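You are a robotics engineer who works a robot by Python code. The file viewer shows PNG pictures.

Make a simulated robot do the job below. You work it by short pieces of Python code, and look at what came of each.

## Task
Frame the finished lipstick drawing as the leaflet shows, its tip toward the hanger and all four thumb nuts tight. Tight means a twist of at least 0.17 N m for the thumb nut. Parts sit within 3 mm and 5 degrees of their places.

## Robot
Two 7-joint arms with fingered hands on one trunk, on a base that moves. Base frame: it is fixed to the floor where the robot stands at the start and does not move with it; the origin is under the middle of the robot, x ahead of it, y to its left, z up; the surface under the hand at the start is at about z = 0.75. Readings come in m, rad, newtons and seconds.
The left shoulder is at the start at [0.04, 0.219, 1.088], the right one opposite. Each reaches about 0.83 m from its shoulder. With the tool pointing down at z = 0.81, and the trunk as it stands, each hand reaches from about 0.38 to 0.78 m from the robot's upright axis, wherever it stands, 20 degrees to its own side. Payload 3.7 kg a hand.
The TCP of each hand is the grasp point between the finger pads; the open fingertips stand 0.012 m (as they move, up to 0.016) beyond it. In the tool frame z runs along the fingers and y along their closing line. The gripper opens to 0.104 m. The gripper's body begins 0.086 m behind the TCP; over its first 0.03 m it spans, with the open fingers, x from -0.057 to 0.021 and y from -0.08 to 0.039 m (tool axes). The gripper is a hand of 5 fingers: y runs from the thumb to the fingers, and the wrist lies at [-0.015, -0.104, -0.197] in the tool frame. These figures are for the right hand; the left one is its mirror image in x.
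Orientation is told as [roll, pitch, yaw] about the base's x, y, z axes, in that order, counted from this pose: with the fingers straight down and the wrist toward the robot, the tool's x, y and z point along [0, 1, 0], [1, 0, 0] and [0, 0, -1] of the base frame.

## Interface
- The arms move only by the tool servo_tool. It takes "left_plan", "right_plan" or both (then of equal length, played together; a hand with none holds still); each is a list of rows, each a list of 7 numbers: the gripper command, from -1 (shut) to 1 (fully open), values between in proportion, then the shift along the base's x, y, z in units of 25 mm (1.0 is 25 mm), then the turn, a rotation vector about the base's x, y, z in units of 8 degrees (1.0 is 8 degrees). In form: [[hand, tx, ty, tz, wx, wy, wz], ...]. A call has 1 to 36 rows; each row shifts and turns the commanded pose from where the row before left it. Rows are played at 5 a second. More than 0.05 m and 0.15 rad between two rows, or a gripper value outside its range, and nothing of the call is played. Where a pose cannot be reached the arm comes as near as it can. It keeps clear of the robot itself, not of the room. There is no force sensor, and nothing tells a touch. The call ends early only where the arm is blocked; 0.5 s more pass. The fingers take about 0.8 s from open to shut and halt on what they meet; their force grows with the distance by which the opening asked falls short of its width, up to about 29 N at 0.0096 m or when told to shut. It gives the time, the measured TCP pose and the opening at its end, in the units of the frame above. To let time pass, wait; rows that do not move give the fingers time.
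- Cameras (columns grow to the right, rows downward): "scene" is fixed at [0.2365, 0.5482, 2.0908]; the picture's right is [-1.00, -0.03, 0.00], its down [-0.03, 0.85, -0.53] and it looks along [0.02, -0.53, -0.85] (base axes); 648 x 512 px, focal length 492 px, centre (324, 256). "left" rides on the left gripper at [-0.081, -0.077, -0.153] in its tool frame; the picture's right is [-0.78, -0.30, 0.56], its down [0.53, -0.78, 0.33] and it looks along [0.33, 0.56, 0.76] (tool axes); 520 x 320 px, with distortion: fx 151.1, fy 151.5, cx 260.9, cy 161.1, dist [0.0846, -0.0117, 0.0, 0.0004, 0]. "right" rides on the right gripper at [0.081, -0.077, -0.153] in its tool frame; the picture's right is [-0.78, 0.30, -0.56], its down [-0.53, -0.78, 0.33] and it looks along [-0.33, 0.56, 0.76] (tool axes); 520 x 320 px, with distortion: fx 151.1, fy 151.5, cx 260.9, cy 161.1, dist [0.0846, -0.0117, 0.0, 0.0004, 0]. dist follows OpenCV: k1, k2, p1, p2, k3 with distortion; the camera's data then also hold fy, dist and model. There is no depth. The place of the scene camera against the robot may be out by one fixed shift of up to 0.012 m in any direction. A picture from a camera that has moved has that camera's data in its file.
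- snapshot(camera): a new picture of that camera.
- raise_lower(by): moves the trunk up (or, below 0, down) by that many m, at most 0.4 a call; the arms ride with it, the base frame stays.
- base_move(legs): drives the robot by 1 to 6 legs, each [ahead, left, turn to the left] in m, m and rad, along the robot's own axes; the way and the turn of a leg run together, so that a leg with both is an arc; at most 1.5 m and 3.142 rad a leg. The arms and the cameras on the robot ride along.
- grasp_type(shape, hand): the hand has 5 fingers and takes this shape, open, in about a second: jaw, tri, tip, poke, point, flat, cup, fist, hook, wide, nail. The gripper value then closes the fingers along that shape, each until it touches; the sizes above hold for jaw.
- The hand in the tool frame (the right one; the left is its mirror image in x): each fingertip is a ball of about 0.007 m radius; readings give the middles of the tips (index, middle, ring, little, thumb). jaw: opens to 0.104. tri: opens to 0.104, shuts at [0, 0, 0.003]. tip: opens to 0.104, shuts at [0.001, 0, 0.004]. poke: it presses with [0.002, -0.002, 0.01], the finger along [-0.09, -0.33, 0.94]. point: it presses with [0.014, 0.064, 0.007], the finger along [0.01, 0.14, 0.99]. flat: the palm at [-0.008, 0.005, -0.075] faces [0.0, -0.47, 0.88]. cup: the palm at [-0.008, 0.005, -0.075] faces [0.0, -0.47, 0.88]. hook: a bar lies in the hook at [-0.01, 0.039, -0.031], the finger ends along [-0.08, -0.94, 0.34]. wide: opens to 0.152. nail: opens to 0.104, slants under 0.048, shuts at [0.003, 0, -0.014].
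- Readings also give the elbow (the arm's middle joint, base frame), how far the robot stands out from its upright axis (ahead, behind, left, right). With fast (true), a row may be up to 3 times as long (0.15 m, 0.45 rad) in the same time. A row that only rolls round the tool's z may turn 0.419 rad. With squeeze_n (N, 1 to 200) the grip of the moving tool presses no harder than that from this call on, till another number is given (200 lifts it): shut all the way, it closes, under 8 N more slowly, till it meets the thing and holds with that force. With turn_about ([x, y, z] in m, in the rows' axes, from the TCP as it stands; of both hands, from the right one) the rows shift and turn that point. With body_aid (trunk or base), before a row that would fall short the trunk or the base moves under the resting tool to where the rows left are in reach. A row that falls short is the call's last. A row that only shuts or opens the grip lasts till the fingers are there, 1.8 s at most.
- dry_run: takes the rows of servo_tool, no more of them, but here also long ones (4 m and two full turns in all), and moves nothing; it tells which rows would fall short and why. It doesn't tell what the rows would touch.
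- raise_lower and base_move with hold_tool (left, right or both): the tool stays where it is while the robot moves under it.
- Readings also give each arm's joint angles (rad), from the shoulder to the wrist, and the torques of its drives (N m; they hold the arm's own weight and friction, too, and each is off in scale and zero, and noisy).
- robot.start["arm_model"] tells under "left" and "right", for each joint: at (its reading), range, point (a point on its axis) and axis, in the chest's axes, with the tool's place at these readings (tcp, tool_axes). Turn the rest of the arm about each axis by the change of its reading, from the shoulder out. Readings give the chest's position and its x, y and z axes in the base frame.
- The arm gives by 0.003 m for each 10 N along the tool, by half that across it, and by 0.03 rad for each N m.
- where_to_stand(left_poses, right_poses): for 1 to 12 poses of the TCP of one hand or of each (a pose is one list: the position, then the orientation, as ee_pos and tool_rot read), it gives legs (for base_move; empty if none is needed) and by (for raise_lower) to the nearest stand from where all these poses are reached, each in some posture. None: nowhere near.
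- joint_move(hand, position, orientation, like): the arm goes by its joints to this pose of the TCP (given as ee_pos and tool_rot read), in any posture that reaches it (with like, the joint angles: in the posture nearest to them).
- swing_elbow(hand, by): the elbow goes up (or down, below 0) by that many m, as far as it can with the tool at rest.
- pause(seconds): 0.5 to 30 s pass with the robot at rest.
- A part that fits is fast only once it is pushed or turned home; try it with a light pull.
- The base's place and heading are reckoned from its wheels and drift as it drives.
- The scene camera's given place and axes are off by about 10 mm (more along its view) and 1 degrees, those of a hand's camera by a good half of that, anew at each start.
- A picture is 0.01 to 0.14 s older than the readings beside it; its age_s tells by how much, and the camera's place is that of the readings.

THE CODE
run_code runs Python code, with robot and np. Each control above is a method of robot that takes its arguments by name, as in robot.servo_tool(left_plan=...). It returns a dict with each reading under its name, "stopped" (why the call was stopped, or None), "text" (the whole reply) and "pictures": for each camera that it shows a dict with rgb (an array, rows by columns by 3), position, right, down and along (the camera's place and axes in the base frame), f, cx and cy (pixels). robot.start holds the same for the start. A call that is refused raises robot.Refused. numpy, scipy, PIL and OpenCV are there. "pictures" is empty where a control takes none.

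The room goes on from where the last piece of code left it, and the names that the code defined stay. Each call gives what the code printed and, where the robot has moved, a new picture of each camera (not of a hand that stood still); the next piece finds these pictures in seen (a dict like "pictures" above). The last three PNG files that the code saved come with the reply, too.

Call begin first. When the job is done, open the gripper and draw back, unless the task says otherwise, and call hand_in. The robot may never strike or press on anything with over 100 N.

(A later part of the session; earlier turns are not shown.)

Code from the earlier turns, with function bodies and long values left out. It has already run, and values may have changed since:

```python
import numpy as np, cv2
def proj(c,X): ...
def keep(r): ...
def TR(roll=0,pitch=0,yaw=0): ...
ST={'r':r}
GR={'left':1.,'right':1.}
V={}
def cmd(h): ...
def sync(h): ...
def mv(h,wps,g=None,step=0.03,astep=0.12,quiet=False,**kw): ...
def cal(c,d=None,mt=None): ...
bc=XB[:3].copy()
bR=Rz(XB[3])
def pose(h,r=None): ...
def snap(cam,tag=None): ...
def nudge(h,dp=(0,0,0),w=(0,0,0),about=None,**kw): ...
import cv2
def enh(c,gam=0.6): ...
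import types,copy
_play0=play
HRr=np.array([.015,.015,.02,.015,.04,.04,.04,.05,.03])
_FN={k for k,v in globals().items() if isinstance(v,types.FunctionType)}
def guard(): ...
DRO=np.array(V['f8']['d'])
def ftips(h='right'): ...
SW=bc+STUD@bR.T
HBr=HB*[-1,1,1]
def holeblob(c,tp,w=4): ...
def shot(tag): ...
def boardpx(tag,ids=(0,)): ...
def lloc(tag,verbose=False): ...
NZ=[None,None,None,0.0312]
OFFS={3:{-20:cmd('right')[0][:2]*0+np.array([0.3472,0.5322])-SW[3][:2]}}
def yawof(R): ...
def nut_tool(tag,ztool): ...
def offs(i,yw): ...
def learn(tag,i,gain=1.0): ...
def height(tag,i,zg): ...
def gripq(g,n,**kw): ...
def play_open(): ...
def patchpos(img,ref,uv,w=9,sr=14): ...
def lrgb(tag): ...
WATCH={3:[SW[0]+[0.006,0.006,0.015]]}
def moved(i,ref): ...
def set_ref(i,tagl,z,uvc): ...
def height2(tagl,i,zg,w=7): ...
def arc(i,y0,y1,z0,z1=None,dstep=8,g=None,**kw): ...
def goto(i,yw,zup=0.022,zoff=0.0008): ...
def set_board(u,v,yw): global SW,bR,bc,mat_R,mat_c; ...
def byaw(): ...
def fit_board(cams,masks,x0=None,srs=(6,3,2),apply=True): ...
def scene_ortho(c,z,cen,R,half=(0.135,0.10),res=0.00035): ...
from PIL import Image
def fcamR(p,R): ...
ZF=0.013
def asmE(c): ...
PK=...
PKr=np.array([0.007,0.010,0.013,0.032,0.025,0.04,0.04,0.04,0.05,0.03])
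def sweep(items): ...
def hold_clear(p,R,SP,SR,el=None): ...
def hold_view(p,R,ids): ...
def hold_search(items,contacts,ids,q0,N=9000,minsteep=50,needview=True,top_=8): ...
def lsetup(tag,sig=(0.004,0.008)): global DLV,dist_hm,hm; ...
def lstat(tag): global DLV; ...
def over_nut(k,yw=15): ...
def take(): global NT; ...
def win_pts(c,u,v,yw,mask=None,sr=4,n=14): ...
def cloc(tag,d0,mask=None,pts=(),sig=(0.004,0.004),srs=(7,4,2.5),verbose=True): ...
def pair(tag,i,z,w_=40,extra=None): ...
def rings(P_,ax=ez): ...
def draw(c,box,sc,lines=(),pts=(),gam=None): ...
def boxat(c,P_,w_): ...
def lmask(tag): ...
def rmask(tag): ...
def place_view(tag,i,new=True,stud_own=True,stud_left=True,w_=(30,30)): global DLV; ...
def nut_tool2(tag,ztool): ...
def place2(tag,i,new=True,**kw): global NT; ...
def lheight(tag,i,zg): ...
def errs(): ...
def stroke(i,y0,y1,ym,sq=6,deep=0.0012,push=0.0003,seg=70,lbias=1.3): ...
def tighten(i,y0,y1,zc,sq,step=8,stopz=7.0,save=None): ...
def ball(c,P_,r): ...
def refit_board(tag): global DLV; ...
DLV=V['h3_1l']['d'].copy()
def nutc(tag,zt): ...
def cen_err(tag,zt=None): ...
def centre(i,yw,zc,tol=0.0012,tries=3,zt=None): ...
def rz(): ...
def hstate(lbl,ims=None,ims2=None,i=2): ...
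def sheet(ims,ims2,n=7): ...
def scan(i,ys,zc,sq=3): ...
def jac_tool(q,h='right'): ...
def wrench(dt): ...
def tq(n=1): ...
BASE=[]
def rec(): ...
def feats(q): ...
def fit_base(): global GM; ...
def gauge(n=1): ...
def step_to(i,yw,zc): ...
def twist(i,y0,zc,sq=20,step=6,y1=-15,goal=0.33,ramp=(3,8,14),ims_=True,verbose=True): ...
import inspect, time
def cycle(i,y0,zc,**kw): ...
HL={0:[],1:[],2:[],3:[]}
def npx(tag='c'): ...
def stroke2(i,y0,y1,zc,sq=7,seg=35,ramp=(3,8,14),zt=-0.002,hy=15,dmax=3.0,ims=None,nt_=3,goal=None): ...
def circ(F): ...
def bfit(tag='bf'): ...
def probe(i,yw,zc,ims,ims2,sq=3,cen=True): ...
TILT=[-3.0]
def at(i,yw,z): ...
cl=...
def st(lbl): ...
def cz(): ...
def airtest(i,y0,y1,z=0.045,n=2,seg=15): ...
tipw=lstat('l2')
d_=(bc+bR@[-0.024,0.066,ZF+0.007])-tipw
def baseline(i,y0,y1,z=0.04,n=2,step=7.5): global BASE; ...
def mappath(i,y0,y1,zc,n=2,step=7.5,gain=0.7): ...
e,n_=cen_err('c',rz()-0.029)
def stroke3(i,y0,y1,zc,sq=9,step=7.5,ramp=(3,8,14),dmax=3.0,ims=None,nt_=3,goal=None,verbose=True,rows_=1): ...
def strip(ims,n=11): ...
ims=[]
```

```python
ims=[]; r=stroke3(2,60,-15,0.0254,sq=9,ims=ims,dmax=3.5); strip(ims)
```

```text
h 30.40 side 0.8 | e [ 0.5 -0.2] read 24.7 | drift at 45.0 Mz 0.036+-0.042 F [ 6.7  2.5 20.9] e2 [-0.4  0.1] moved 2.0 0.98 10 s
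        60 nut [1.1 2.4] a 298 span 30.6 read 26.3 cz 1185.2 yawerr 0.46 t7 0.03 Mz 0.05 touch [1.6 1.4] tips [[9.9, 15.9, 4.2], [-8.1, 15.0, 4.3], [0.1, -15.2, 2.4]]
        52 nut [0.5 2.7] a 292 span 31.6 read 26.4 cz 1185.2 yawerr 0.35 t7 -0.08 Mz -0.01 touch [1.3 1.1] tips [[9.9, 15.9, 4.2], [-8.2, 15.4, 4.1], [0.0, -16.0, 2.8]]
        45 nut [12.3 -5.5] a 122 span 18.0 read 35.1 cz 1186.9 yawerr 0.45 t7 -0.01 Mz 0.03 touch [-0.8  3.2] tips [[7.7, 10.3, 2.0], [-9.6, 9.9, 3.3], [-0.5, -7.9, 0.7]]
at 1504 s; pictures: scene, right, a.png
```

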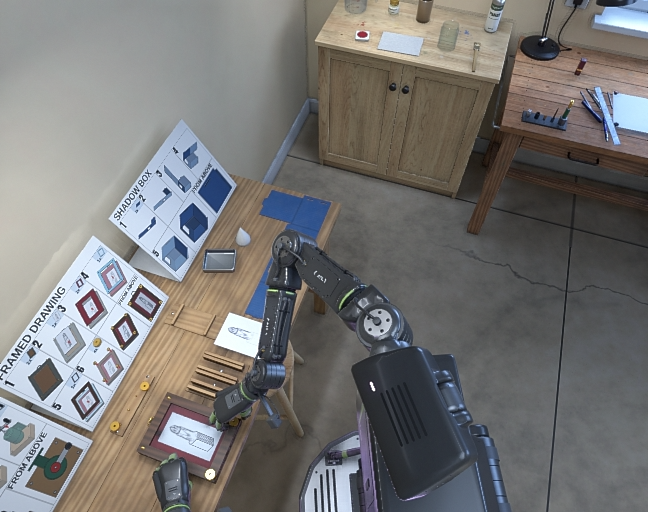

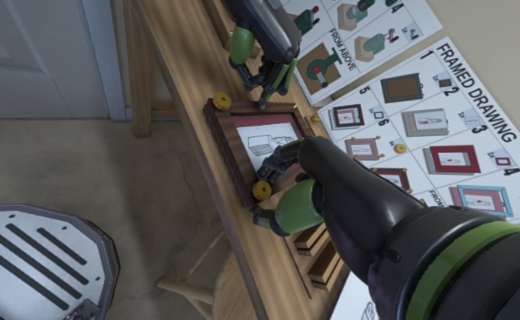

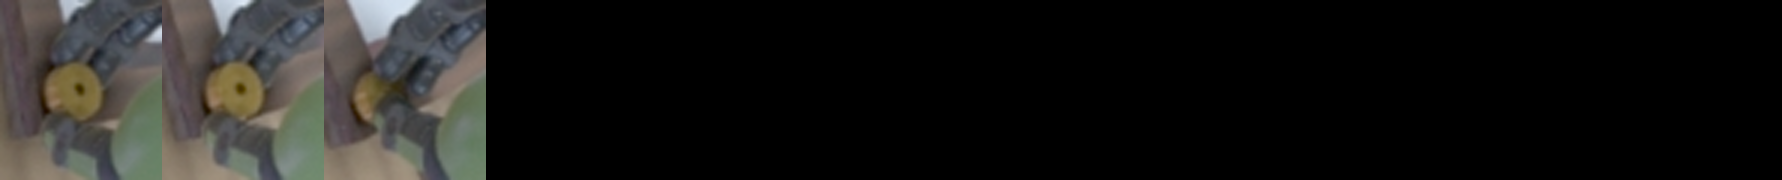

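```python
mv('right',[at(2,45,0.06)],step=0.006,quiet=True)
snap('left','tl'); V['tl']['d']=DLV.copy(); cl=cal('tl'); print(np.round(cl['position'],3),np.round(cl['along'],2),np.round(cl['right'],2),np.round(cl['down'],2))
print(np.round(HBr,3),np.round(HRr,3))
pL,RL_=pose('left')
for tgt,yw in (((0.33,0.47,0.86),0),((0.32,0.48,0.88),0),((0.31,0.49,0.88),10),((0.33,0.48,0.87),10),((0.32,0.47,0.88),15)):
    X=np.array(tgt)+HBr@TR(0,0,yw).T; XL=pL+PK@RL_.T
    print(tgt,yw,'clear %.3f'%(np.linalg.norm(X[:,None]-XL[None],axis=2)-HRr[:,None]-PKr[None]).min(),'dist %.3f'%np.linalg.norm(np.array(tgt)-cl['position']),np.round(proj(cl,np.array(tgt))[0]),'dir in tool',np.round(TR(0,0,yw).T@(cl['position']-tgt),3))
```

```text
Traceback (most recent call last):
  File "code291", line 2, in <module>
    snap('left','tl'); V['tl']['d']=DLV.copy(); cl=cal('tl'); print(np.round(cl['position'],3),np.round(cl['along'],2),np.round(cl['right'],2),np.round(cl['down'],2))
                                                                                                        ~~^^^^^^^^^
KeyError: 'along'
at 1505 s; pictures: scene, right
```

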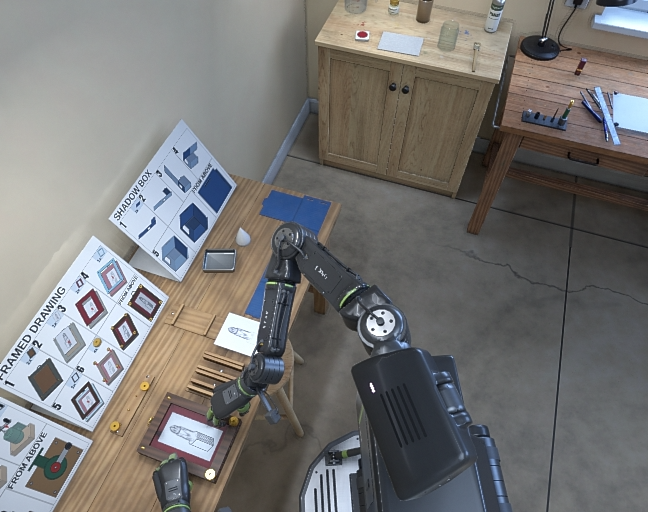

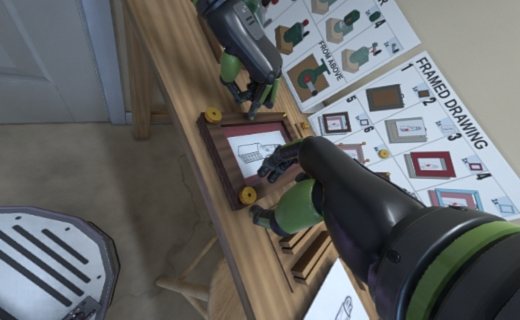

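```python
print(cl.keys(),np.round(cl['position'],3))
pL,RL_=pose('left')
for tgt,yw in (((0.33,0.47,0.84),0),((0.32,0.48,0.85),0),((0.31,0.49,0.85),10),((0.30,0.48,0.85),10),((0.30,0.47,0.86),15),((0.28,0.50,0.84),0),((0.28,0.50,0.86),0)):
    X=np.array(tgt)+HBr@TR(0,0,yw).T; XL=pL+PK@RL_.T
    print(tgt,yw,'clear %.3f'%(np.linalg.norm(X[:,None]-XL[None],axis=2)-HRr[:,None]-PKr[None]).min(),'dist %.3f'%np.linalg.norm(np.array(tgt)-cl['position']),np.round(proj(cl,np.array(tgt))[0]),'dir in tool',np.round(TR(0,0,yw).T@(cl['position']-tgt),3))
```

```text
dict_keys(['f', 'fy', 'cx', 'cy', 'dist', 'rgb', 'cam', 'position', 'R', 'tool']) [0.261 0.574 0.874]
(0.33, 0.47, 0.84) 0 clear 0.047 dist 0.129 [313.  88.] dir in tool [ 0.104 -0.069 -0.034]
(0.32, 0.48, 0.85) 0 clear 0.045 dist 0.113 [313.  76.] dir in tool [ 0.094 -0.059 -0.024]
(0.31, 0.49, 0.85) 10 clear 0.037 dist 0.100 [321.  77.] dir in tool [ 0.091 -0.034 -0.024]
(0.3, 0.48, 0.85) 10 clear 0.051 dist 0.104 [347.  54.] dir in tool [ 0.099 -0.022 -0.024]
(0.3, 0.47, 0.86) 15 clear 0.057 dist 0.112 [346.  23.] dir in tool [ 0.11  -0.011 -0.014]
(0.28, 0.5, 0.84) 0 clear 0.035 dist 0.084 [400.  70.] dir in tool [ 0.074 -0.019 -0.034]
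(0.28, 0.5, 0.86) 0 clear 0.035 dist 0.077 [381.  12.] dir in tool [ 0.074 -0.019 -0.014]
at 1505 s; pictures: none, as the robot has not moved
```

```python
mv('right',[(np.array([0.33,0.42,0.86]),TR(0,0,15)),(np.array([0.30,0.48,0.857]),TR(0,0,15))],step=0.015,astep=0.1,quiet=True)
def sideview(cl,t_,x=0.0,yr=(-45,50),zr=(-30,25),sc=12,F=None):
    yy,zz=np.meshgrid(np.arange(yr[0]*sc,yr[1]*sc)/sc,np.arange(zr[0]*sc,zr[1]*sc)/sc); X=t_[0]+np.stack([np.full(yy.size,x),yy.ravel()/1000,zz.ravel()/1000],1)@t_[1].T
    uv=proj(cl,X).astype(np.float32); im=cv2.remap(np.ascontiguousarray(np.asarray(enh(cl)['rgb'])),uv[:,0].reshape(yy.shape),uv[:,1].reshape(yy.shape),cv2.INTER_CUBIC)
    for y_ in range(-40,yr[1],10): cv2.line(im,((y_-yr[0])*sc,0),((y_-yr[0])*sc,im.shape[0]),(0,255,255) if y_ else (255,255,0),1)
    for z_ in range(-30,zr[1],10): cv2.line(im,(0,(z_-zr[0])*sc),(im.shape[1],(z_-zr[0])*sc),(0,255,255) if z_ else (255,255,0),1)
    if F is not None:
        o=t_[1].T@(cl['position']-t_[0])
        for f in F: s_=(x-o[0])/(f[0]-o[0]); g=(o+s_*(f-o))*1000; cv2.circle(im,(int((g[1]-yr[0])*sc),int((g[2]-zr[0])*sc)),int(7*sc*s_),(255,0,255),1)
    return im
out=[]
for g_ in (-0.3,-0.6):
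    gripq(g_,3); snap('left','tl'); snap('right','t'); V['tl']['d']=DLV.copy(); V['t']['d']=DRO.copy(); cl=cal('tl'); t_=cal('t')['tool']; F=ftips(); print(np.round(F*1000,1).tolist()); out.append(sideview(cl,t_,F=F[[0,1,4]]))
Image.fromarray(np.vstack(out)).save('a.png'); gripq(-0.3,2)
```

```text
[[9.2, 24.7, 3.8], [-9.2, 25.4, 3.5], [-24.8, -6.6, -54.6], [-37.4, -8.1, -60.8], [0.2, -25.8, 3.2]]
[[8.5, 15.9, 3.7], [-9.0, 16.6, 3.6], [-24.5, -7.9, -55.8], [-35.6, -8.5, -63.2], [0.8, -15.6, 3.4]]
at 1512 s; pictures: scene, right, a.png
```

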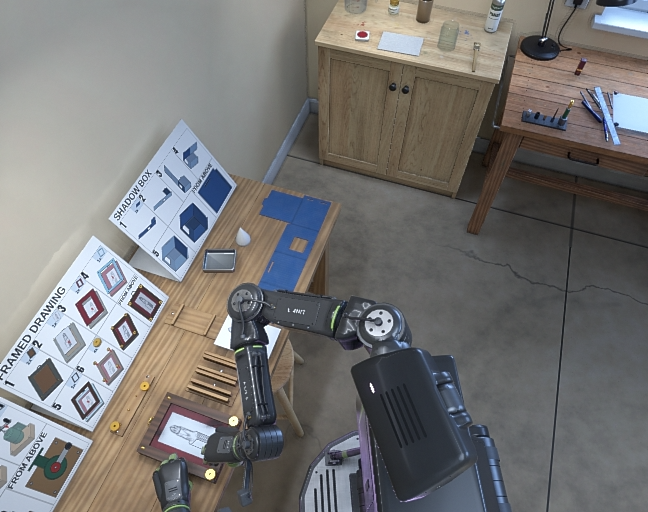

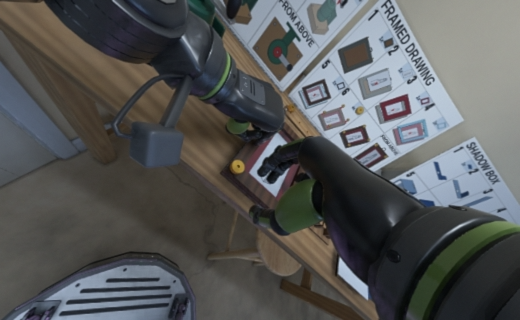

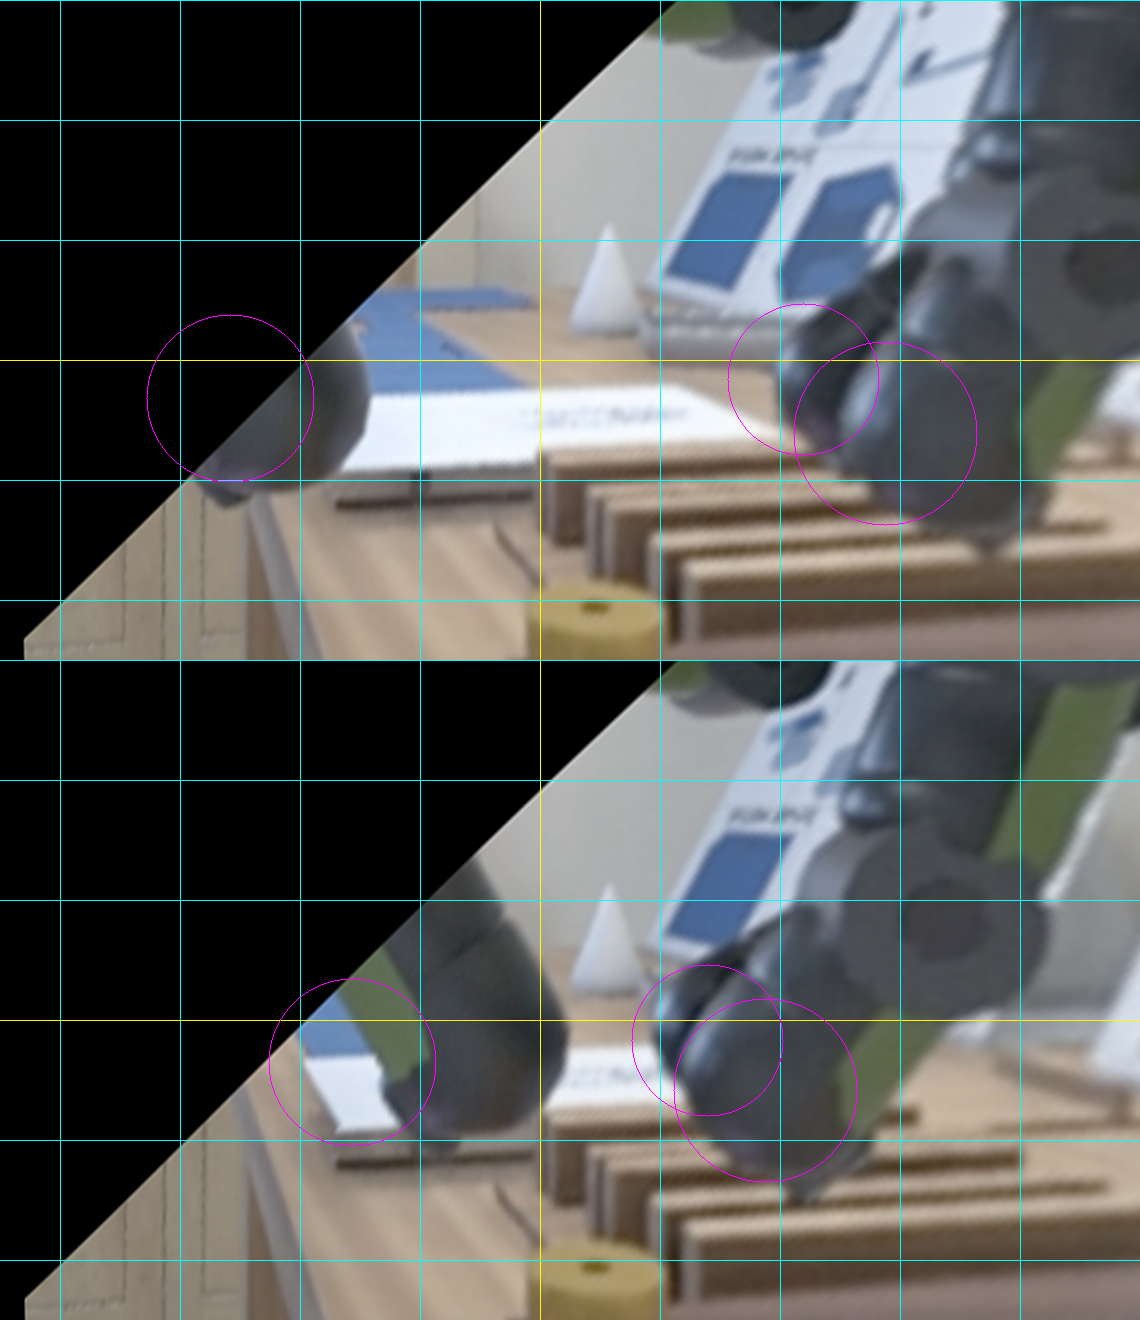

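```python
nudge('right',(0.012,0,-0.012),step=0.006)
out=[]
def sv(lbl):
    r=robot.snapshot(camera='left'); snap('left','tl'); V['tl']['d']=DLV.copy(); cl=cal('tl'); F=ftips(); print(lbl,'t %.2f'%ST['r']['time_s'],'open %.1f'%(1000*ST['r']['right_opening']),np.round(F[[0,1,4]]*1000,1).tolist(), np.round(np.array(r['right_fingertips'])[[0,1,4]]*1000,1).tolist() if 'right_fingertips' in r else list(r.keys()))
    out.append(sideview(cl,pose('right'),F=F[[0,1,4]],sc=6))
sv('open'); gripq(-0.6,3); sv('shut'); keep(robot.pause(seconds=0.5)); sv('+0.5'); keep(robot.pause(seconds=1.0)); sv('+1.5'); gripq(-0.5,3); sv('-0.5'); gripq(-0.3,3); sv('-0.3')
Image.fromarray(np.vstack([np.hstack(out[:3]),np.hstack(out[3:])])).save('a.png')
```

```text
open t 1513.20 open 34.5 [[9.3, 25.9, 3.8], [-8.7, 24.8, 3.4], [0.0, -25.9, 2.8]] ['stopped', 'text', 'taken', 'pictures']
shut t 1514.30 open 19.1 [[8.6, 16.8, 4.0], [-8.9, 17.2, 4.1], [0.4, -18.9, 3.1]] ['stopped', 'text', 'taken', 'pictures']
+0.5 t 1514.80 open 19.2 [[8.6, 16.8, 4.0], [-8.9, 17.2, 4.1], [0.4, -18.9, 3.1]] ['stopped', 'text', 'taken', 'pictures']
+1.5 t 1515.80 open 19.2 [[8.6, 16.8, 4.0], [-8.9, 17.2, 4.1], [0.4, -18.9, 3.1]] ['stopped', 'text', 'taken', 'pictures']
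-0.5 t 1516.80 open 24.3 [[9.0, 19.1, 4.5], [-9.3, 20.2, 4.1], [0.4, -20.1, 3.4]] ['stopped', 'text', 'taken', 'pictures']
-0.3 t 1518.00 open 33.9 [[9.0, 25.6, 3.9], [-9.7, 25.3, 4.0], [-0.2, -25.8, 2.9]] ['stopped', 'text', 'taken', 'pictures']
at 1518 s; pictures: scene, right, a.png
```

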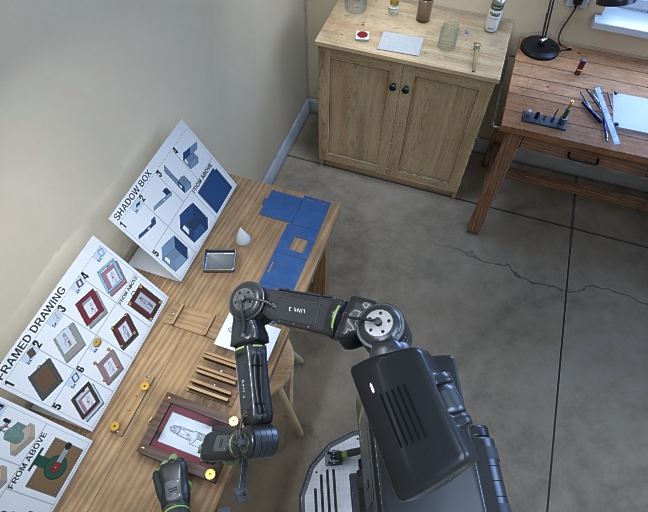

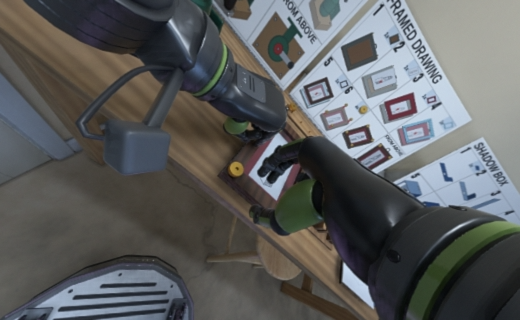

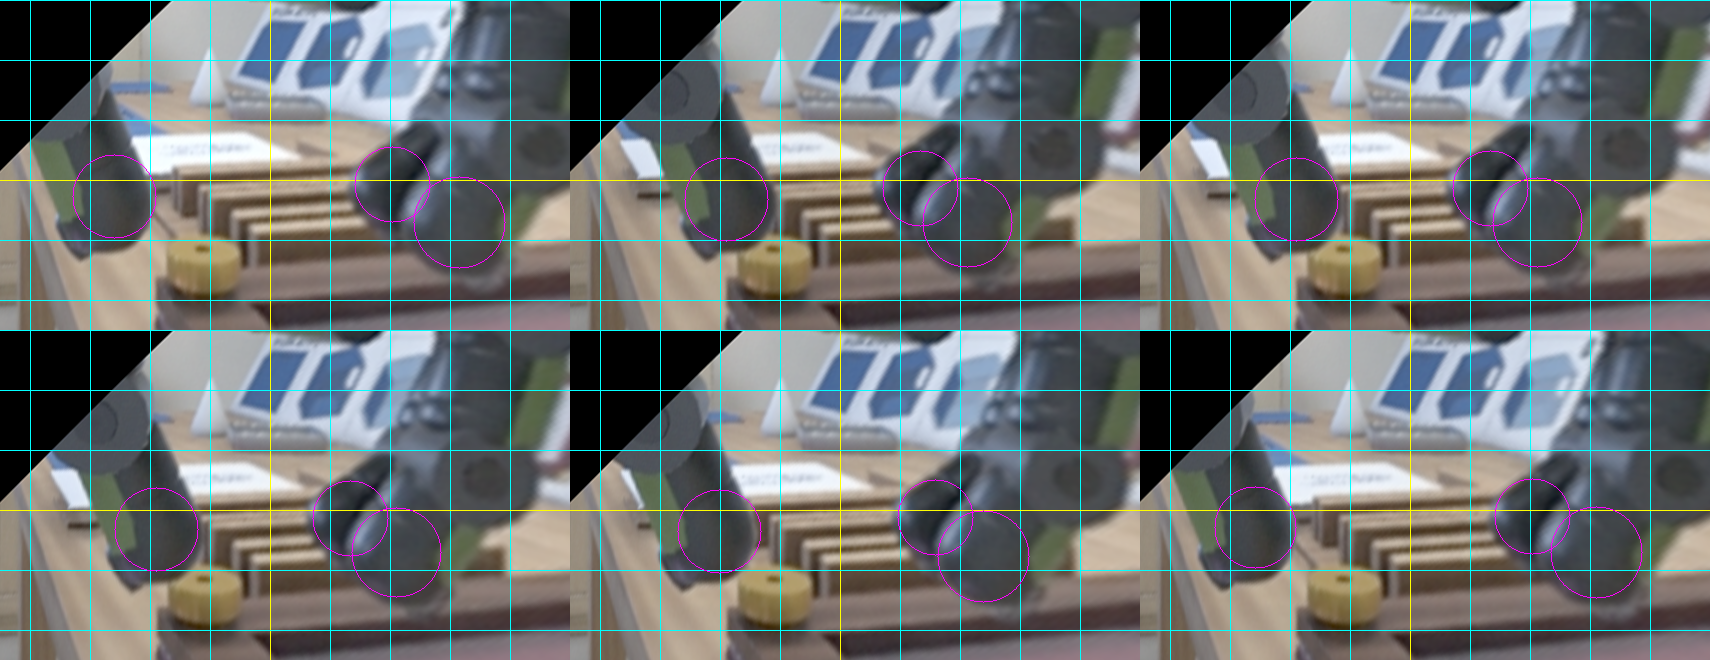

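```python
mv('right',[(np.array([0.335,0.42,0.85]),TR(0,0,15)),at(2,15,0.06)],step=0.015,astep=0.1,quiet=True)
bfit(); old_=None
mv('right',[at(2,15,0.04)],step=0.005,quiet=True); snap('right','c'); e,n_=cen_err('c',rz()-0.029); print(np.round(e*1000,1),n_)
for k in OFFS[2]: OFFS[2][k]=OFFS[2][k]+e
mv('right',[at(2,15,0.029)],step=0.003,quiet=True); step_to(2,7.5,0.0254); snap('right','c'); e,n_=cen_err('c',-0.003); print(np.round(e*1000,1),n_)
for k in OFFS[2]: OFFS[2][k]=OFFS[2][k]+0.7*e
step_to(2,7.5,0.0254)
out=[]; ims=[]
def gs(lbl):
    F=ftips()*1000; c,rho=circ(F); n1,a1=npx(); snap('left','tl'); V['tl']['d']=DLV.copy(); cl=cal('tl')
    print(lbl,'read %.1f open %.1f span %.1f rho %.1f'%(rz()*1000,1000*ST['r']['right_opening'],F[:2,1].mean()-F[4,1],rho),'touch',np.round(c,1),'cam',np.round(n1,1),np.round(F[[0,1,4]],1).tolist())
    out.append(sideview(cl,pose('right'),F=ftips()[[0,1,4]],sc=6)); ims.append(draw(cal('c'),(238,160,292,220),5))
gs('open')
for g_ in (-0.55,-0.62,-0.68,-0.74): gripq(g_,3,squeeze_n=30); gs('g %.2f'%g_)
keep(robot.pause(seconds=2)); gs('later'); play_open()
Image.fromarray(np.vstack([np.hstack(out[:3]),np.hstack(out[3:])])).save('a.png'); Image.fromarray(np.hstack(ims)).save('b.png')
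```

```text
board [442.5 462.9] yaw 3.85 n [40] med 0.25
   studs moved [[0.3, -0.2], [0.2, -0.2], [0.2, -0.1], [0.3, -0.1]]
[-3.4  1.7] 286
[ 0.4 -2.2] 324
open read 25.5 open 34.2 span 51.2 rho 26.5 touch [0.  0.7] cam [0.2 3.5] [[9.0, 25.6, 3.9], [-9.7, 25.3, 4.0], [-0.2, -25.8, 2.9]]
g -0.55 read 26.4 open 22.8 span 30.8 rho 17.0 touch [3.  2.7] cam [3.2 3. ] [[9.5, 18.4, 3.1], [-8.8, 14.9, 3.1], [0.1, -14.1, 1.3]]
g -0.62 read 26.2 open 19.4 span 32.4 rho 17.5 touch [0.4 1.9] cam [1.  3.9] [[9.3, 17.0, 4.8], [-9.1, 16.6, 4.4], [0.0, -15.6, 3.3]]
g -0.68 read 27.2 open 17.9 span 31.2 rho 17.1 touch [-2.4  1.8] cam [1.7 4.1] [[8.7, 14.8, 3.7], [-9.5, 17.3, 3.6], [0.4, -15.1, 3.2]]
g -0.74 read 27.0 open 17.1 span 33.5 rho 18.1 touch [0. 2.] cam [0.9 3.2] [[9.2, 17.5, 4.5], [-9.5, 17.3, 3.6], [-0.1, -16.1, 3.0]]
later read 26.5 open 15.8 span 29.0 rho 16.0 touch [0.2 1. ] cam [1. 4.] [[9.1, 14.2, 3.3], [-9.3, 13.8, 3.7], [-0.2, -15.0, 2.4]]
at 1532 s; pictures: scene, right, a.png, b.png
```

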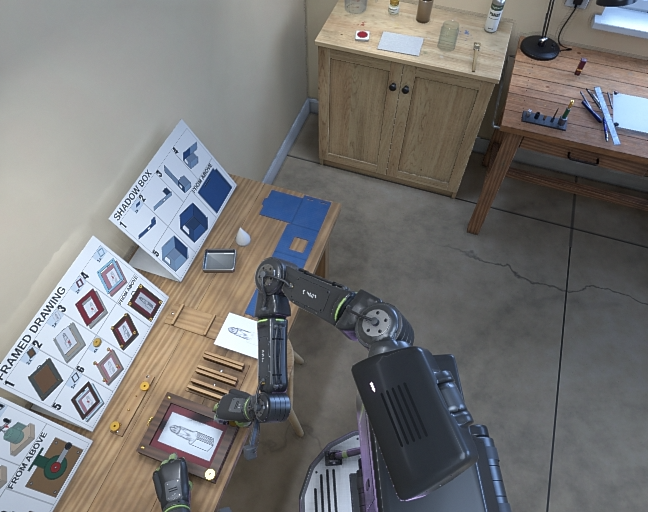

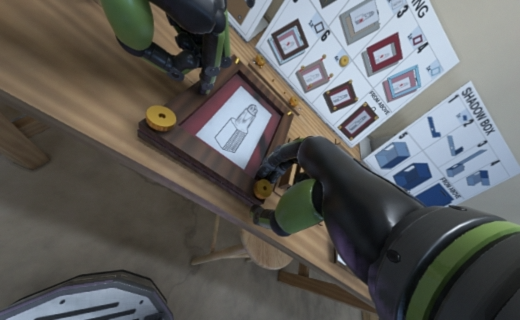

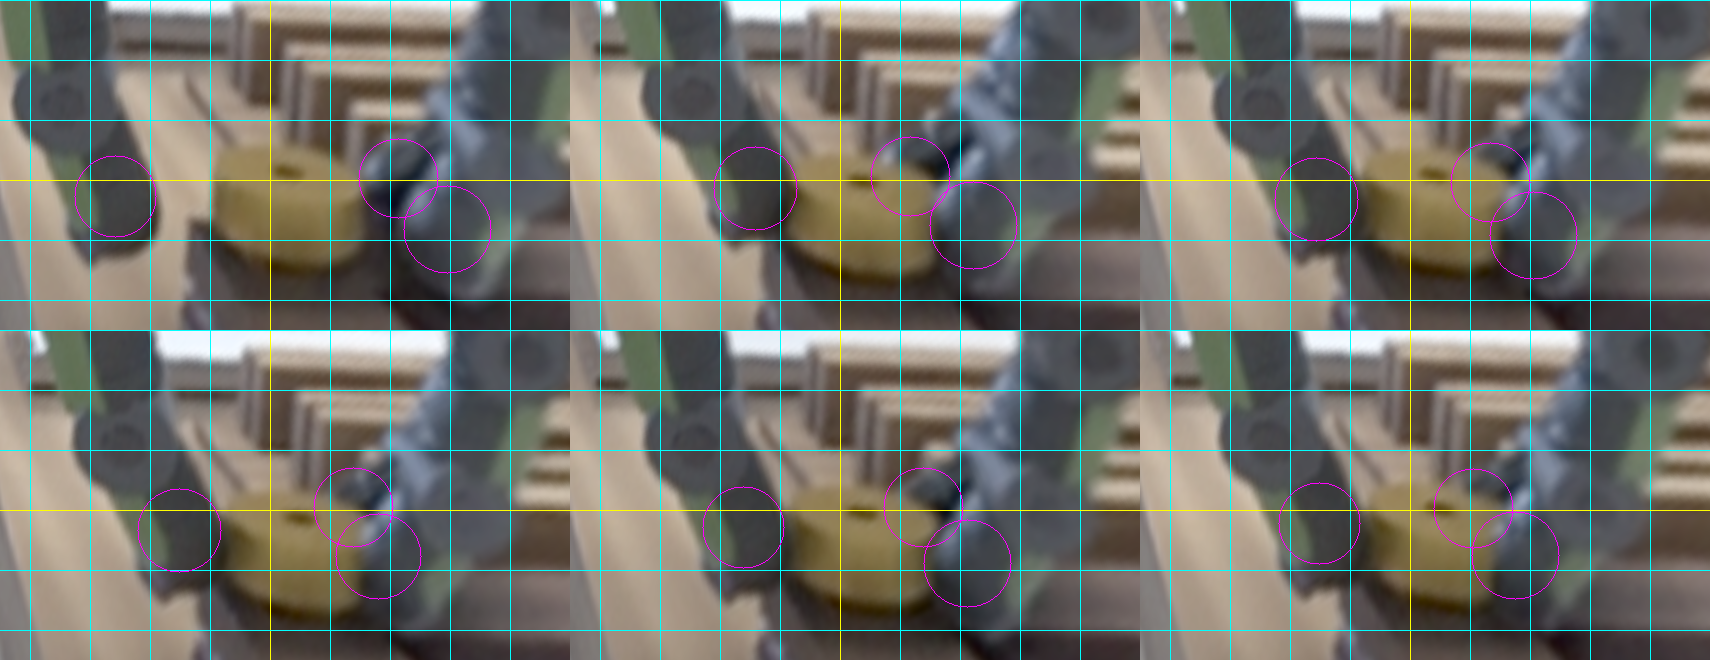

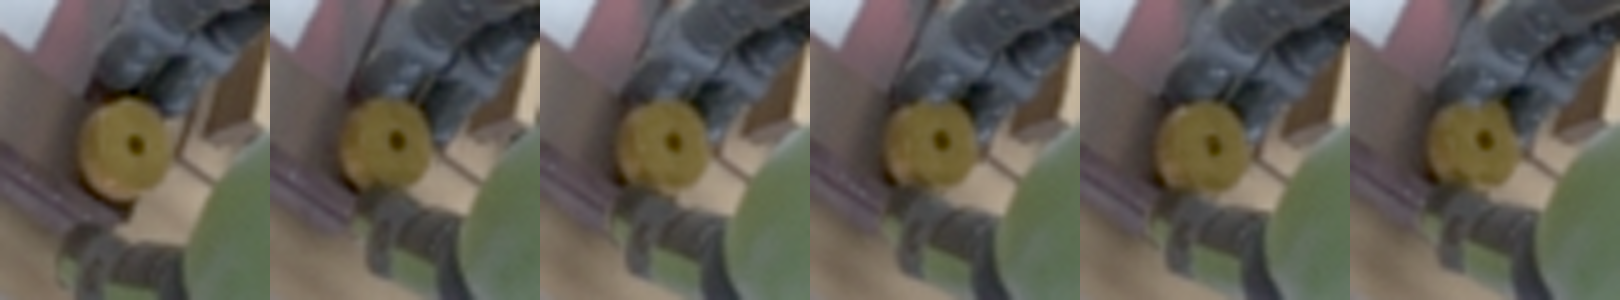

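```python
NREF=np.array([0.0015,0.0025])
def stroke4(i,y0,y1,zc,gq=-0.69,step=7.5,dmax=4.0,ims=None,nt_=3,goal=None,verbose=True,rows_=1,side=None):
    yc=yawof(cmd('right')[1]); t_0=ST['r']['time_s']; zt=zc+0.0007-NZ[i]
    if GR['right']<-0.5: play_open()
    shot('ref'); z_,m_,dk,hl=lheight('ref',i,NZ[i]+0.0013); HL[i].append((z_,m_,hl))
    step_to(i,yc,zc+0.004); arc(i,yc,y0+step,zc+0.004); step_to(i,y0,zc)
    for k in range(3):
        snap('right','c'); e,n_=cen_err('c',zt); assert 200<n_<450 and np.linalg.norm(e)<0.008,('lost the nut',e,n_)
        if np.linalg.norm(e)<0.0014: break
        for kk in OFFS[i]: OFFS[i][kk]=OFFS[i][kk]+0.6*e
        step_to(i,y0,zc)
    r0_=rz(); gripq(-0.62,3,squeeze_n=4); gripq(gq,2,squeeze_n=30)
    ys=np.arange(y0,y1-0.1,-step*rows_); why='end'; n0=None; rows=[]; MZ=[]; EZ=[]; SP=[]; NN=[]
    for k,y_ in enumerate(ys):
        if k: arc(i,ys[k-1],y_,zc,dstep=step+0.01)
        n1,a1=npx(); n0=n1 if n0 is None else n0; F=ftips()*1000; sp=F[:2,1].mean()-F[4,1]; ep,ew=errs(); w=gauge(); MZ.append(w[5]); EZ.append(rz()*1000); SP.append(sp); NN.append(n1)
        rows.append('      %4.0f nut %s span %.1f open %.1f read %.1f cz %.1f yawerr %.2f t7 %.2f Mz %.2f F %s touch %s tips %s'%(y_,np.round(n1,1),sp,1000*ST['r']['right_opening'],rz()*1000,cz(),ew[2],ST['r']['right_joint torques'][6],w[5],np.round(w[:3],0),np.round(circ(F)[0],1),np.round(F[[0,1,4]],1).tolist()))
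        if ims is not None: ims.append(draw(cal('c'),(238,160,292,220),3))
        if side is not None and y_<32: snap('left','tl'); V['tl']['d']=DLV.copy(); side.append(sideview(cal('tl'),pose('right'),yr=(-35,35),zr=(-20,25),sc=5))
        if np.linalg.norm(n1-n0)>dmax: why='drift'; break
        if ep[2]>5 or sp<24 or ST['r']['stopped']: why='climb'; break
        if goal and len(MZ)>1 and np.mean(MZ[-2:])>goal: why='goal'; break
    t1=tq(nt_); play_open(); t0=tq(nt_); w,sd=wrench(t1-t0); d_,q_=moved(i,'refl'); e2,_n=(snap('right','c'),cen_err('c',zt))[1]
    if why=='end' and np.linalg.norm(e2)<0.005:
        for kk in OFFS[i]: OFFS[i][kk]=OFFS[i][kk]+0.3*e2*np.clip((y0-kk)/(y0-y1),0,1)
    print('h %.2f side %.1f | e'%(z_,m_),np.round(e*1000,1),'read %.1f'%(r0_*1000),'|',why,'at',y_,'Mz %.3f+-%.3f'%(w[5],sd[5]),'F',np.round(w[:3],1),'e2',np.round(e2*1000,1),'moved %.1f %.2f'%(d_,q_),'%.0f s'%(ST['r']['time_s']-t_0))
    if verbose or why not in ('end','goal'): print('\n'.join(rows))
    else: print('      Mz',np.round(MZ,2).tolist(),'read %.1f..%.1f'%(min(EZ),max(EZ)),'span %.1f..%.1f'%(SP[0],SP[-1]),'nut',np.round(NN[0],1),np.round(NN[-1],1))
    return why,w[5],d_,MZ
TILT[0]=-5.5
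ims=[]; side=[]; r=stroke4(2,60,-15,0.0240,ims=ims,side=side); strip(ims)
if side: Image.fromarray(np.hstack(side[:5])).save('b.png')
```

```text
Traceback (most recent call last):
  File "code296", line 6, in stroke4
    step_to(i,yc,zc+0.004); arc(i,yc,y0+step,zc+0.004); step_to(i,y0,zc)
    ~~~~~~~^^^^^^^^^^^^^^^
  File "code263", line 13, in step_to
    def step_to(i,yw,zc): return mv('right',[at(i,yw,zc)],step=0.01,astep=0.149,quiet=True)
                                 ~~^^^^^^^^^^^^^^^^^^^^^^^^^^^^^^^^^^^^^^^^^^^^^^^^^^^^^^^^
  File "code123", line 11, in play
    guard(); return _play0(h,rows,**kw)
    ~~~~~^^
  File "code154", line 17, in guard
    for k in _FN: assert isinstance(globals()[k],types.FunctionType), 'function %s was overwritten'%k
                         ~~~~~~~~~~^^^^^^^^^^^^^^^^^^^^^^^^^^^^^^^^^
AssertionError: function side was overwritten
at 1532 s; pictures: scene
```

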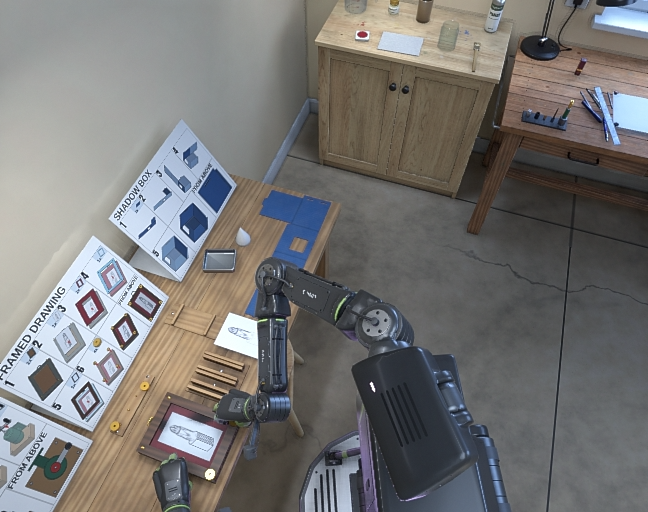

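```python
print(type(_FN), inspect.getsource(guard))
def uses(co,nm): return nm in co.co_names or any(uses(c,nm) for c in co.co_consts if hasattr(c,'co_names'))
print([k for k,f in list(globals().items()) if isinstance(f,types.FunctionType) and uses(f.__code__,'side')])
print(cmd('right')[0]-pose('right')[0])
```

```text
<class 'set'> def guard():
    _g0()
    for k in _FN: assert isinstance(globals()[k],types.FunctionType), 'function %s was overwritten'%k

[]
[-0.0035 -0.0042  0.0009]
at 1532 s; pictures: none, as the robot has not moved
```

```python
_FN.discard('side'); print(cmd('right')[0][2]-bc[2], cmd('right')[1][2])
assert abs(cmd('right')[0][2]-bc[2]-0.0254)<1e-4
ims=[]; svs=[]; r=stroke4(2,60,-15,0.0240,ims=ims,side=svs); strip(ims)
if svs: Image.fromarray(np.hstack(svs[:5])).save('b.png')
```

```text
0.025399999999999978 [ 0.      0.0523 -0.9986]
h 30.50 side -0.0 | e [1.1 0.5] read 24.1 | climb at 60.0 Mz -0.090+-0.042 F [1.2 0.8 6.9] e2 [1.7 1.9] moved 3.5 0.97 10 s
        60 nut [2.1 5.8] span 23.5 open 19.1 read 25.6 cz 1187.3 yawerr 0.29 t7 -0.07 Mz -0.07 F [ 2. -3.  3.] touch [-1.   4.2] tips [[9.0, 13.4, 2.9], [-9.4, 14.8, 2.5], [-0.9, -9.4, 1.2]]
at 1543 s; pictures: scene, right, a.png
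```

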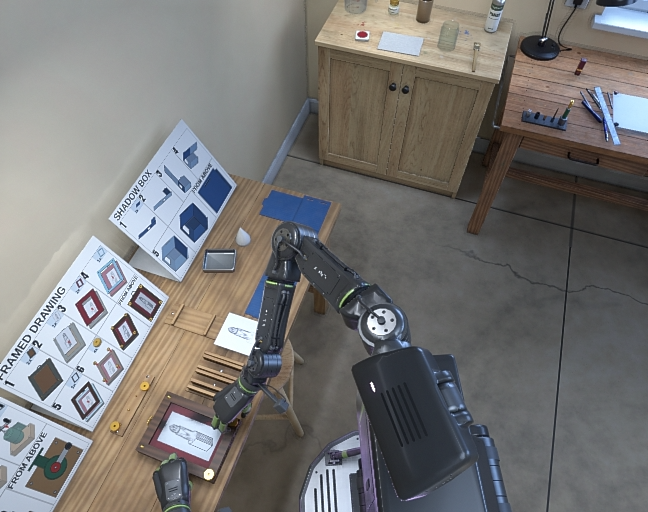

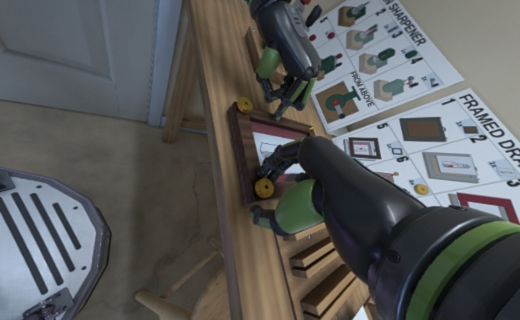

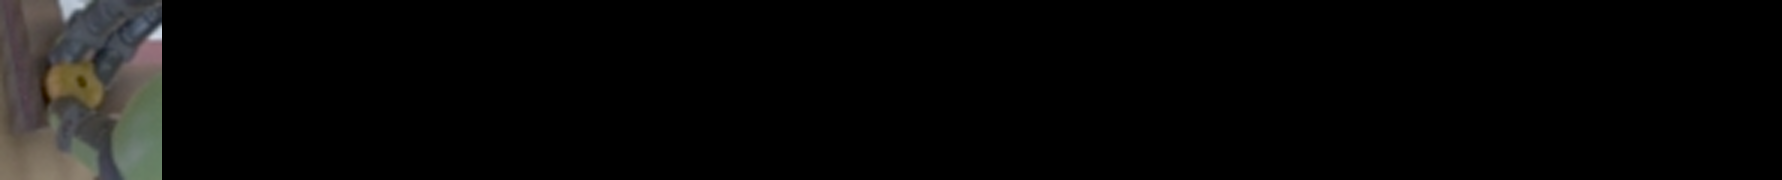

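```python
src=inspect.getsource(stroke4).replace('def stroke4(i,y0,y1,zc,gq=-0.69,','def stroke5(i,y0,y1,zc,sq=5,gq=-0.8,ramp=(3,7,11,15),').replace("gripq(-0.62,3,squeeze_n=4); gripq(gq,2,squeeze_n=30)","[gripq(gq,3 if k==0 else 1,squeeze_n=s_) for k,s_ in enumerate([r_ for r_ in ramp if r_<sq-1.5]+[sq])]")
exec(src); SRC5=src
bfit()
ims=[]; svs=[]; r=stroke5(2,60,-15,0.0242,sq=5,ims=ims,side=svs); strip(ims)
if svs: Image.fromarray(np.hstack(svs[:5])).save('b.png')
```

```text
board [444.3 462.8] yaw 2.99 n [36] med 0.26
   studs moved [[3.0, -1.5], [1.0, -1.7], [0.8, 1.2], [2.8, 1.4]]
h 30.40 side 0.4 | e [0.3 1.3] read 23.2 | drift at 37.5 Mz 0.041+-0.042 F [6.9 2.  7.7] e2 [-1.1  2.2] moved 2.3 0.97 10 s
        60 nut [1.8 3.5] span 32.1 open 18.5 read 25.5 cz 1188.3 yawerr 0.17 t7 0.05 Mz 0.10 F [ 0. -1.  2.] touch [1.3 1.9] tips [[9.6, 17.4, 3.4], [-9.9, 15.5, 4.4], [1.2, -15.7, 2.7]]
        52 nut [1.5 4.2] span 29.1 open 14.3 read 26.3 cz 1188.6 yawerr 0.04 t7 -0.02 Mz 0.05 F [-0. -1.  3.] touch [0.4 1.4] tips [[8.8, 14.9, 4.4], [-9.0, 14.2, 4.0], [-0.1, -14.5, 3.3]]
        45 nut [4.9 3.2] span 25.8 open 13.7 read 25.3 cz 1189.6 yawerr 0.34 t7 0.16 Mz 0.04 F [ 5. -2.  3.] touch [2.4 1.9] tips [[9.5, 15.3, 4.6], [-9.8, 10.9, 2.8], [-1.6, -12.7, 2.3]]
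        38 nut [7.9 1.9] span 24.8 open 13.8 read 24.9 cz 1189.6 yawerr 0.13 t7 0.16 Mz -0.07 F [7. 1. 4.] touch [4.  0.2] tips [[9.1, 14.7, 4.5], [-9.1, 8.3, 3.4], [-3.4, -13.3, 2.2]]
at 1553 s; pictures: scene, right, a.png
```

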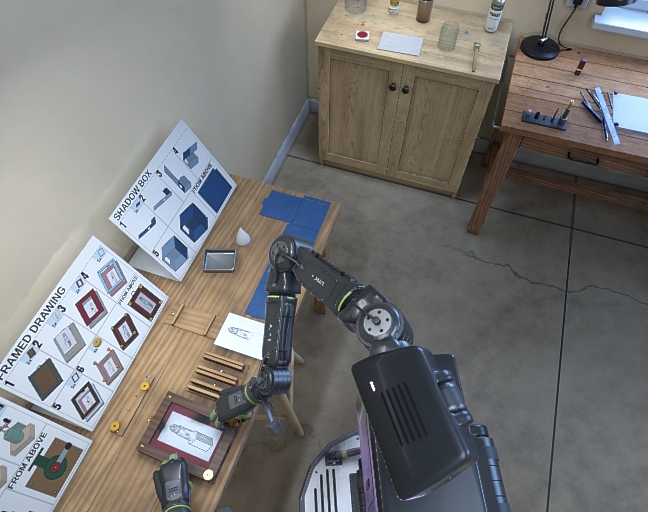

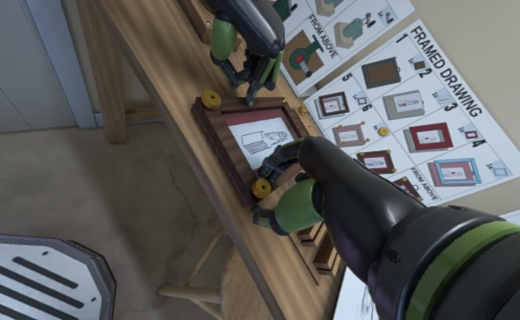

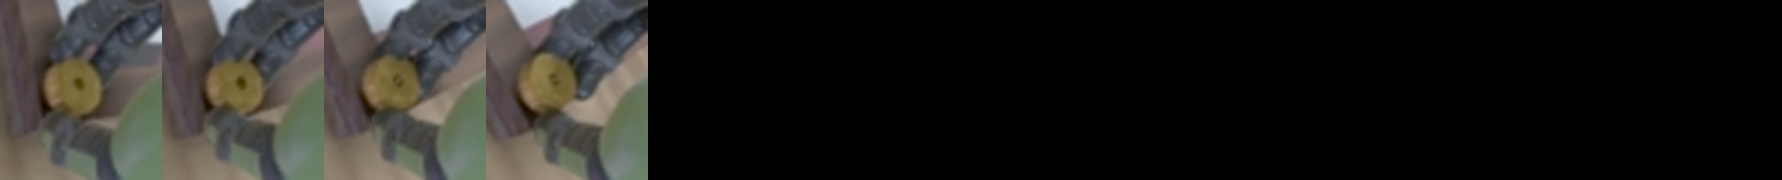

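```python
print(np.round(jac_tool(np.array(ST['r']['right_joint angles'])),3))
TILT[0]=-2.0
mv('right',[at(2,37.5,0.032)],step=0.003,quiet=True); bfit()
arc(2,37.5,15,0.032); step_to(2,7.5,0.029); snap('right','c'); e,n_=cen_err('c',0.0007); print(np.round(e*1000,1),n_)
for k in OFFS[2]: OFFS[2][k]=OFFS[2][k]+0.8*e
step_to(2,7.5,0.029); snap('right','c'); e,n_=cen_err('c',0.0007); print(np.round(e*1000,1),n_)
mv('right',[at(2,7.5,0.044)],step=0.005,quiet=True); gripq(-0.85,4,squeeze_n=30); keep(robot.pause(seconds=1))
def gauge2(n=1):
    q=np.array(ST['r']['right_joint angles']); dt=tq(n)-np.array([f@g for f,g in zip(feats(q),GM)]); J=jac_tool(q); sg=np.array([0.8,0.8,0.6,0.6,0.1,0.1,0.06])
    W=np.r_[J/sg[:,None],np.diag(1/np.array([10,10,40,0.05,0.05,5.]))]; return np.linalg.lstsq(W,np.r_[dt/sg,np.zeros(6)],rcond=None)[0]
out=[]; ims=[]
def gs(lbl):
    F=ftips()*1000; c,rho=circ(F); snap('right','c'); V['c']['d']=DRO.copy(); snap('left','tl'); V['tl']['d']=DLV.copy(); cl=cal('tl'); w=gauge2()
    print(lbl,'read %.1f span %.1f rho %.1f'%(rz()*1000,F[:2,1].mean()-F[4,1],rho),'touch',np.round(c,1),'err',np.round(errs()[0],1),'F',np.round(w[:3],1),'Mz %.2f'%w[5],np.round(F[[0,1,4]],1).tolist())
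    out.append(sideview(cl,pose('right'),F=ftips()[[0,1,4]],yr=(-35,35),zr=(-20,30),sc=5)); ims.append(draw(cal('c'),(238,160,292,220),5))
for z_ in (0.041,0.038,0.035,0.032,0.029):
    mv('right',[at(2,7.5,z_)],step=0.002,quiet=True); gs('cmd %.0f'%(z_*1000))
Image.fromarray(np.hstack(out)).save('a.png'); Image.fromarray(np.hstack(ims)).save('b.png')
```

```text
[[-0.076  0.424 -0.316 -0.982 -0.187 -0.015]
 [-0.481 -0.047  0.016  0.075 -0.464  0.883]
 [ 0.07   0.382 -0.279 -0.895  0.358  0.264]
 [ 0.376 -0.206 -0.173  0.1    0.741 -0.664]
 [ 0.008 -0.165  0.087  0.867  0.262  0.423]
 [ 0.22  -0.019 -0.006  0.052  0.797 -0.601]
 [ 0.035  0.012 -0.009 -0.     0.602  0.799]]
   board [444.4 462.8] yaw 2.20 n [37] med 0.23
   studs moved [[1.1, -1.2], [-0.8, -1.3], [-0.9, 1.3], [0.9, 1.4]]
[-0.4  1.3] 329
[ 0.1 -0.1] 332
cmd 41 read 41.0 span 23.2 rho 13.3 touch [0.1 1.4] err [ 4.4  3.7 -0. ] F [0.3 0.4 0.6] Mz 0.01 [[8.9, 11.4, 4.4], [-8.9, 11.3, 3.7], [-0.3, -11.9, 2.1]]
cmd 38 read 39.2 span 22.6 rho 13.1 touch [0.7 1.2] err [4.7 5.2 1.2] F [-0.9  0.2  3.3] Mz -0.08 [[8.9, 11.4, 4.4], [-9.1, 9.9, 3.6], [-0.3, -11.9, 2.1]]
cmd 35 read 39.5 span 21.9 rho 12.9 touch [1.2 1. ] err [4.3 4.9 4.5] F [ 0.5 -0.4  8.5] Mz 0.01 [[8.9, 11.4, 4.4], [-9.2, 8.6, 3.0], [-0.3, -11.9, 2.1]]
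cmd 32 read 39.5 span 22.1 rho 13.1 touch [1.3 0.7] err [4.5 5.2 7.5] F [ 2.4 -0.2 15. ] Mz 0.06 [[8.9, 11.4, 4.4], [-9.2, 8.6, 3.0], [-1.5, -12.1, 3.3]]
!! off by [ 4.5236  4.8331 10.1714 -0.1654 -0.49    0.2432] time_s: 1564.2
left_ee_pos: [0.5815, 0.3389, 0.7866]
left_tool_rot: [0.05, -0.502, -1.239]
left_opening: 0.0002
left_shape: poke
left_fingertips: [[-0.0016, 0.0019, 0.0038], [0.0093, -0.0041, -0.0477], [0.0251, -0.0067, -0.0548], [0.0373, -0.0092, -0.0603], [-0.0062, -0.0027, -0.0413]]
left_joint angles: [0.934, 0.349, -1.429, 1.173, 2.253, -0.417, -1.41]
left_joint torques: [10.41, 0.38, 4.24, 3.
Traceback (most recent call last):
  File "code300", line 17, in <module>
    mv('right',[at(2,7.5,z_)],step=0.002,quiet=True); gs('cmd %.0f'%(z_*1000))
    ~~^^^^^^^^^^^^^^^^^^^^^^^^^^^^^^^^^^^^^^^^^^^^^^
  File "code123", line 11, in play
    guard(); return _play0(h,rows,**kw)
                    ~~~~~~^^^^^^^^^^^^^
RuntimeError: move fell short
at 1564 s; pictures: scene, right
```

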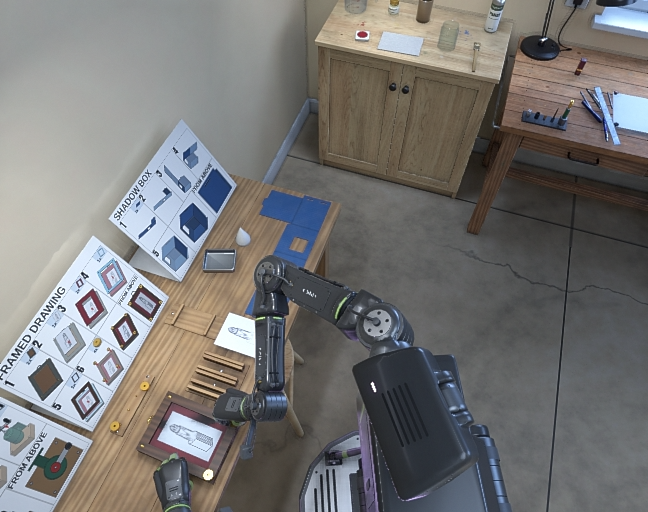

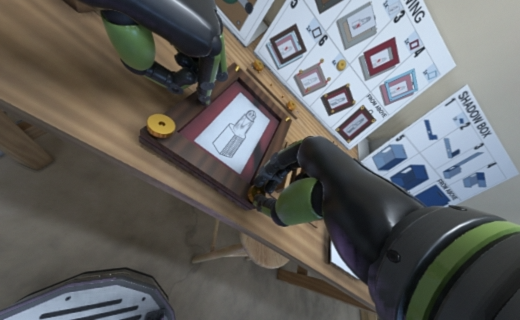

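```python
print(cmd('right')[0]-bc, ST['r']['stopped'], rz()); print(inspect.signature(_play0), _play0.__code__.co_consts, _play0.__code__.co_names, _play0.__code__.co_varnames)
gs('now'); Image.fromarray(np.hstack(out)).save('a.png'); Image.fromarray(np.hstack(ims)).save('b.png')
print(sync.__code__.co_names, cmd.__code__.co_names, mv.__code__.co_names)
```

```text
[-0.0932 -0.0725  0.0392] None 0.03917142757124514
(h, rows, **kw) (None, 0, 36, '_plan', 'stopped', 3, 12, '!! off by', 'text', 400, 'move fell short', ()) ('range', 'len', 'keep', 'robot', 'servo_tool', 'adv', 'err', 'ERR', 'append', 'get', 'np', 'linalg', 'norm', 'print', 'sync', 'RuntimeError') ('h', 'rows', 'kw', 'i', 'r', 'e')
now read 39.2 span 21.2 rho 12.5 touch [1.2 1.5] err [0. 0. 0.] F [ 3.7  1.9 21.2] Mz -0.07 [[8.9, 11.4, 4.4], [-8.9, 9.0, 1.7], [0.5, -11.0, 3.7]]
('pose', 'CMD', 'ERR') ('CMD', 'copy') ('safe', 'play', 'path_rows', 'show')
at 1564 s; pictures: a.png, b.png
```

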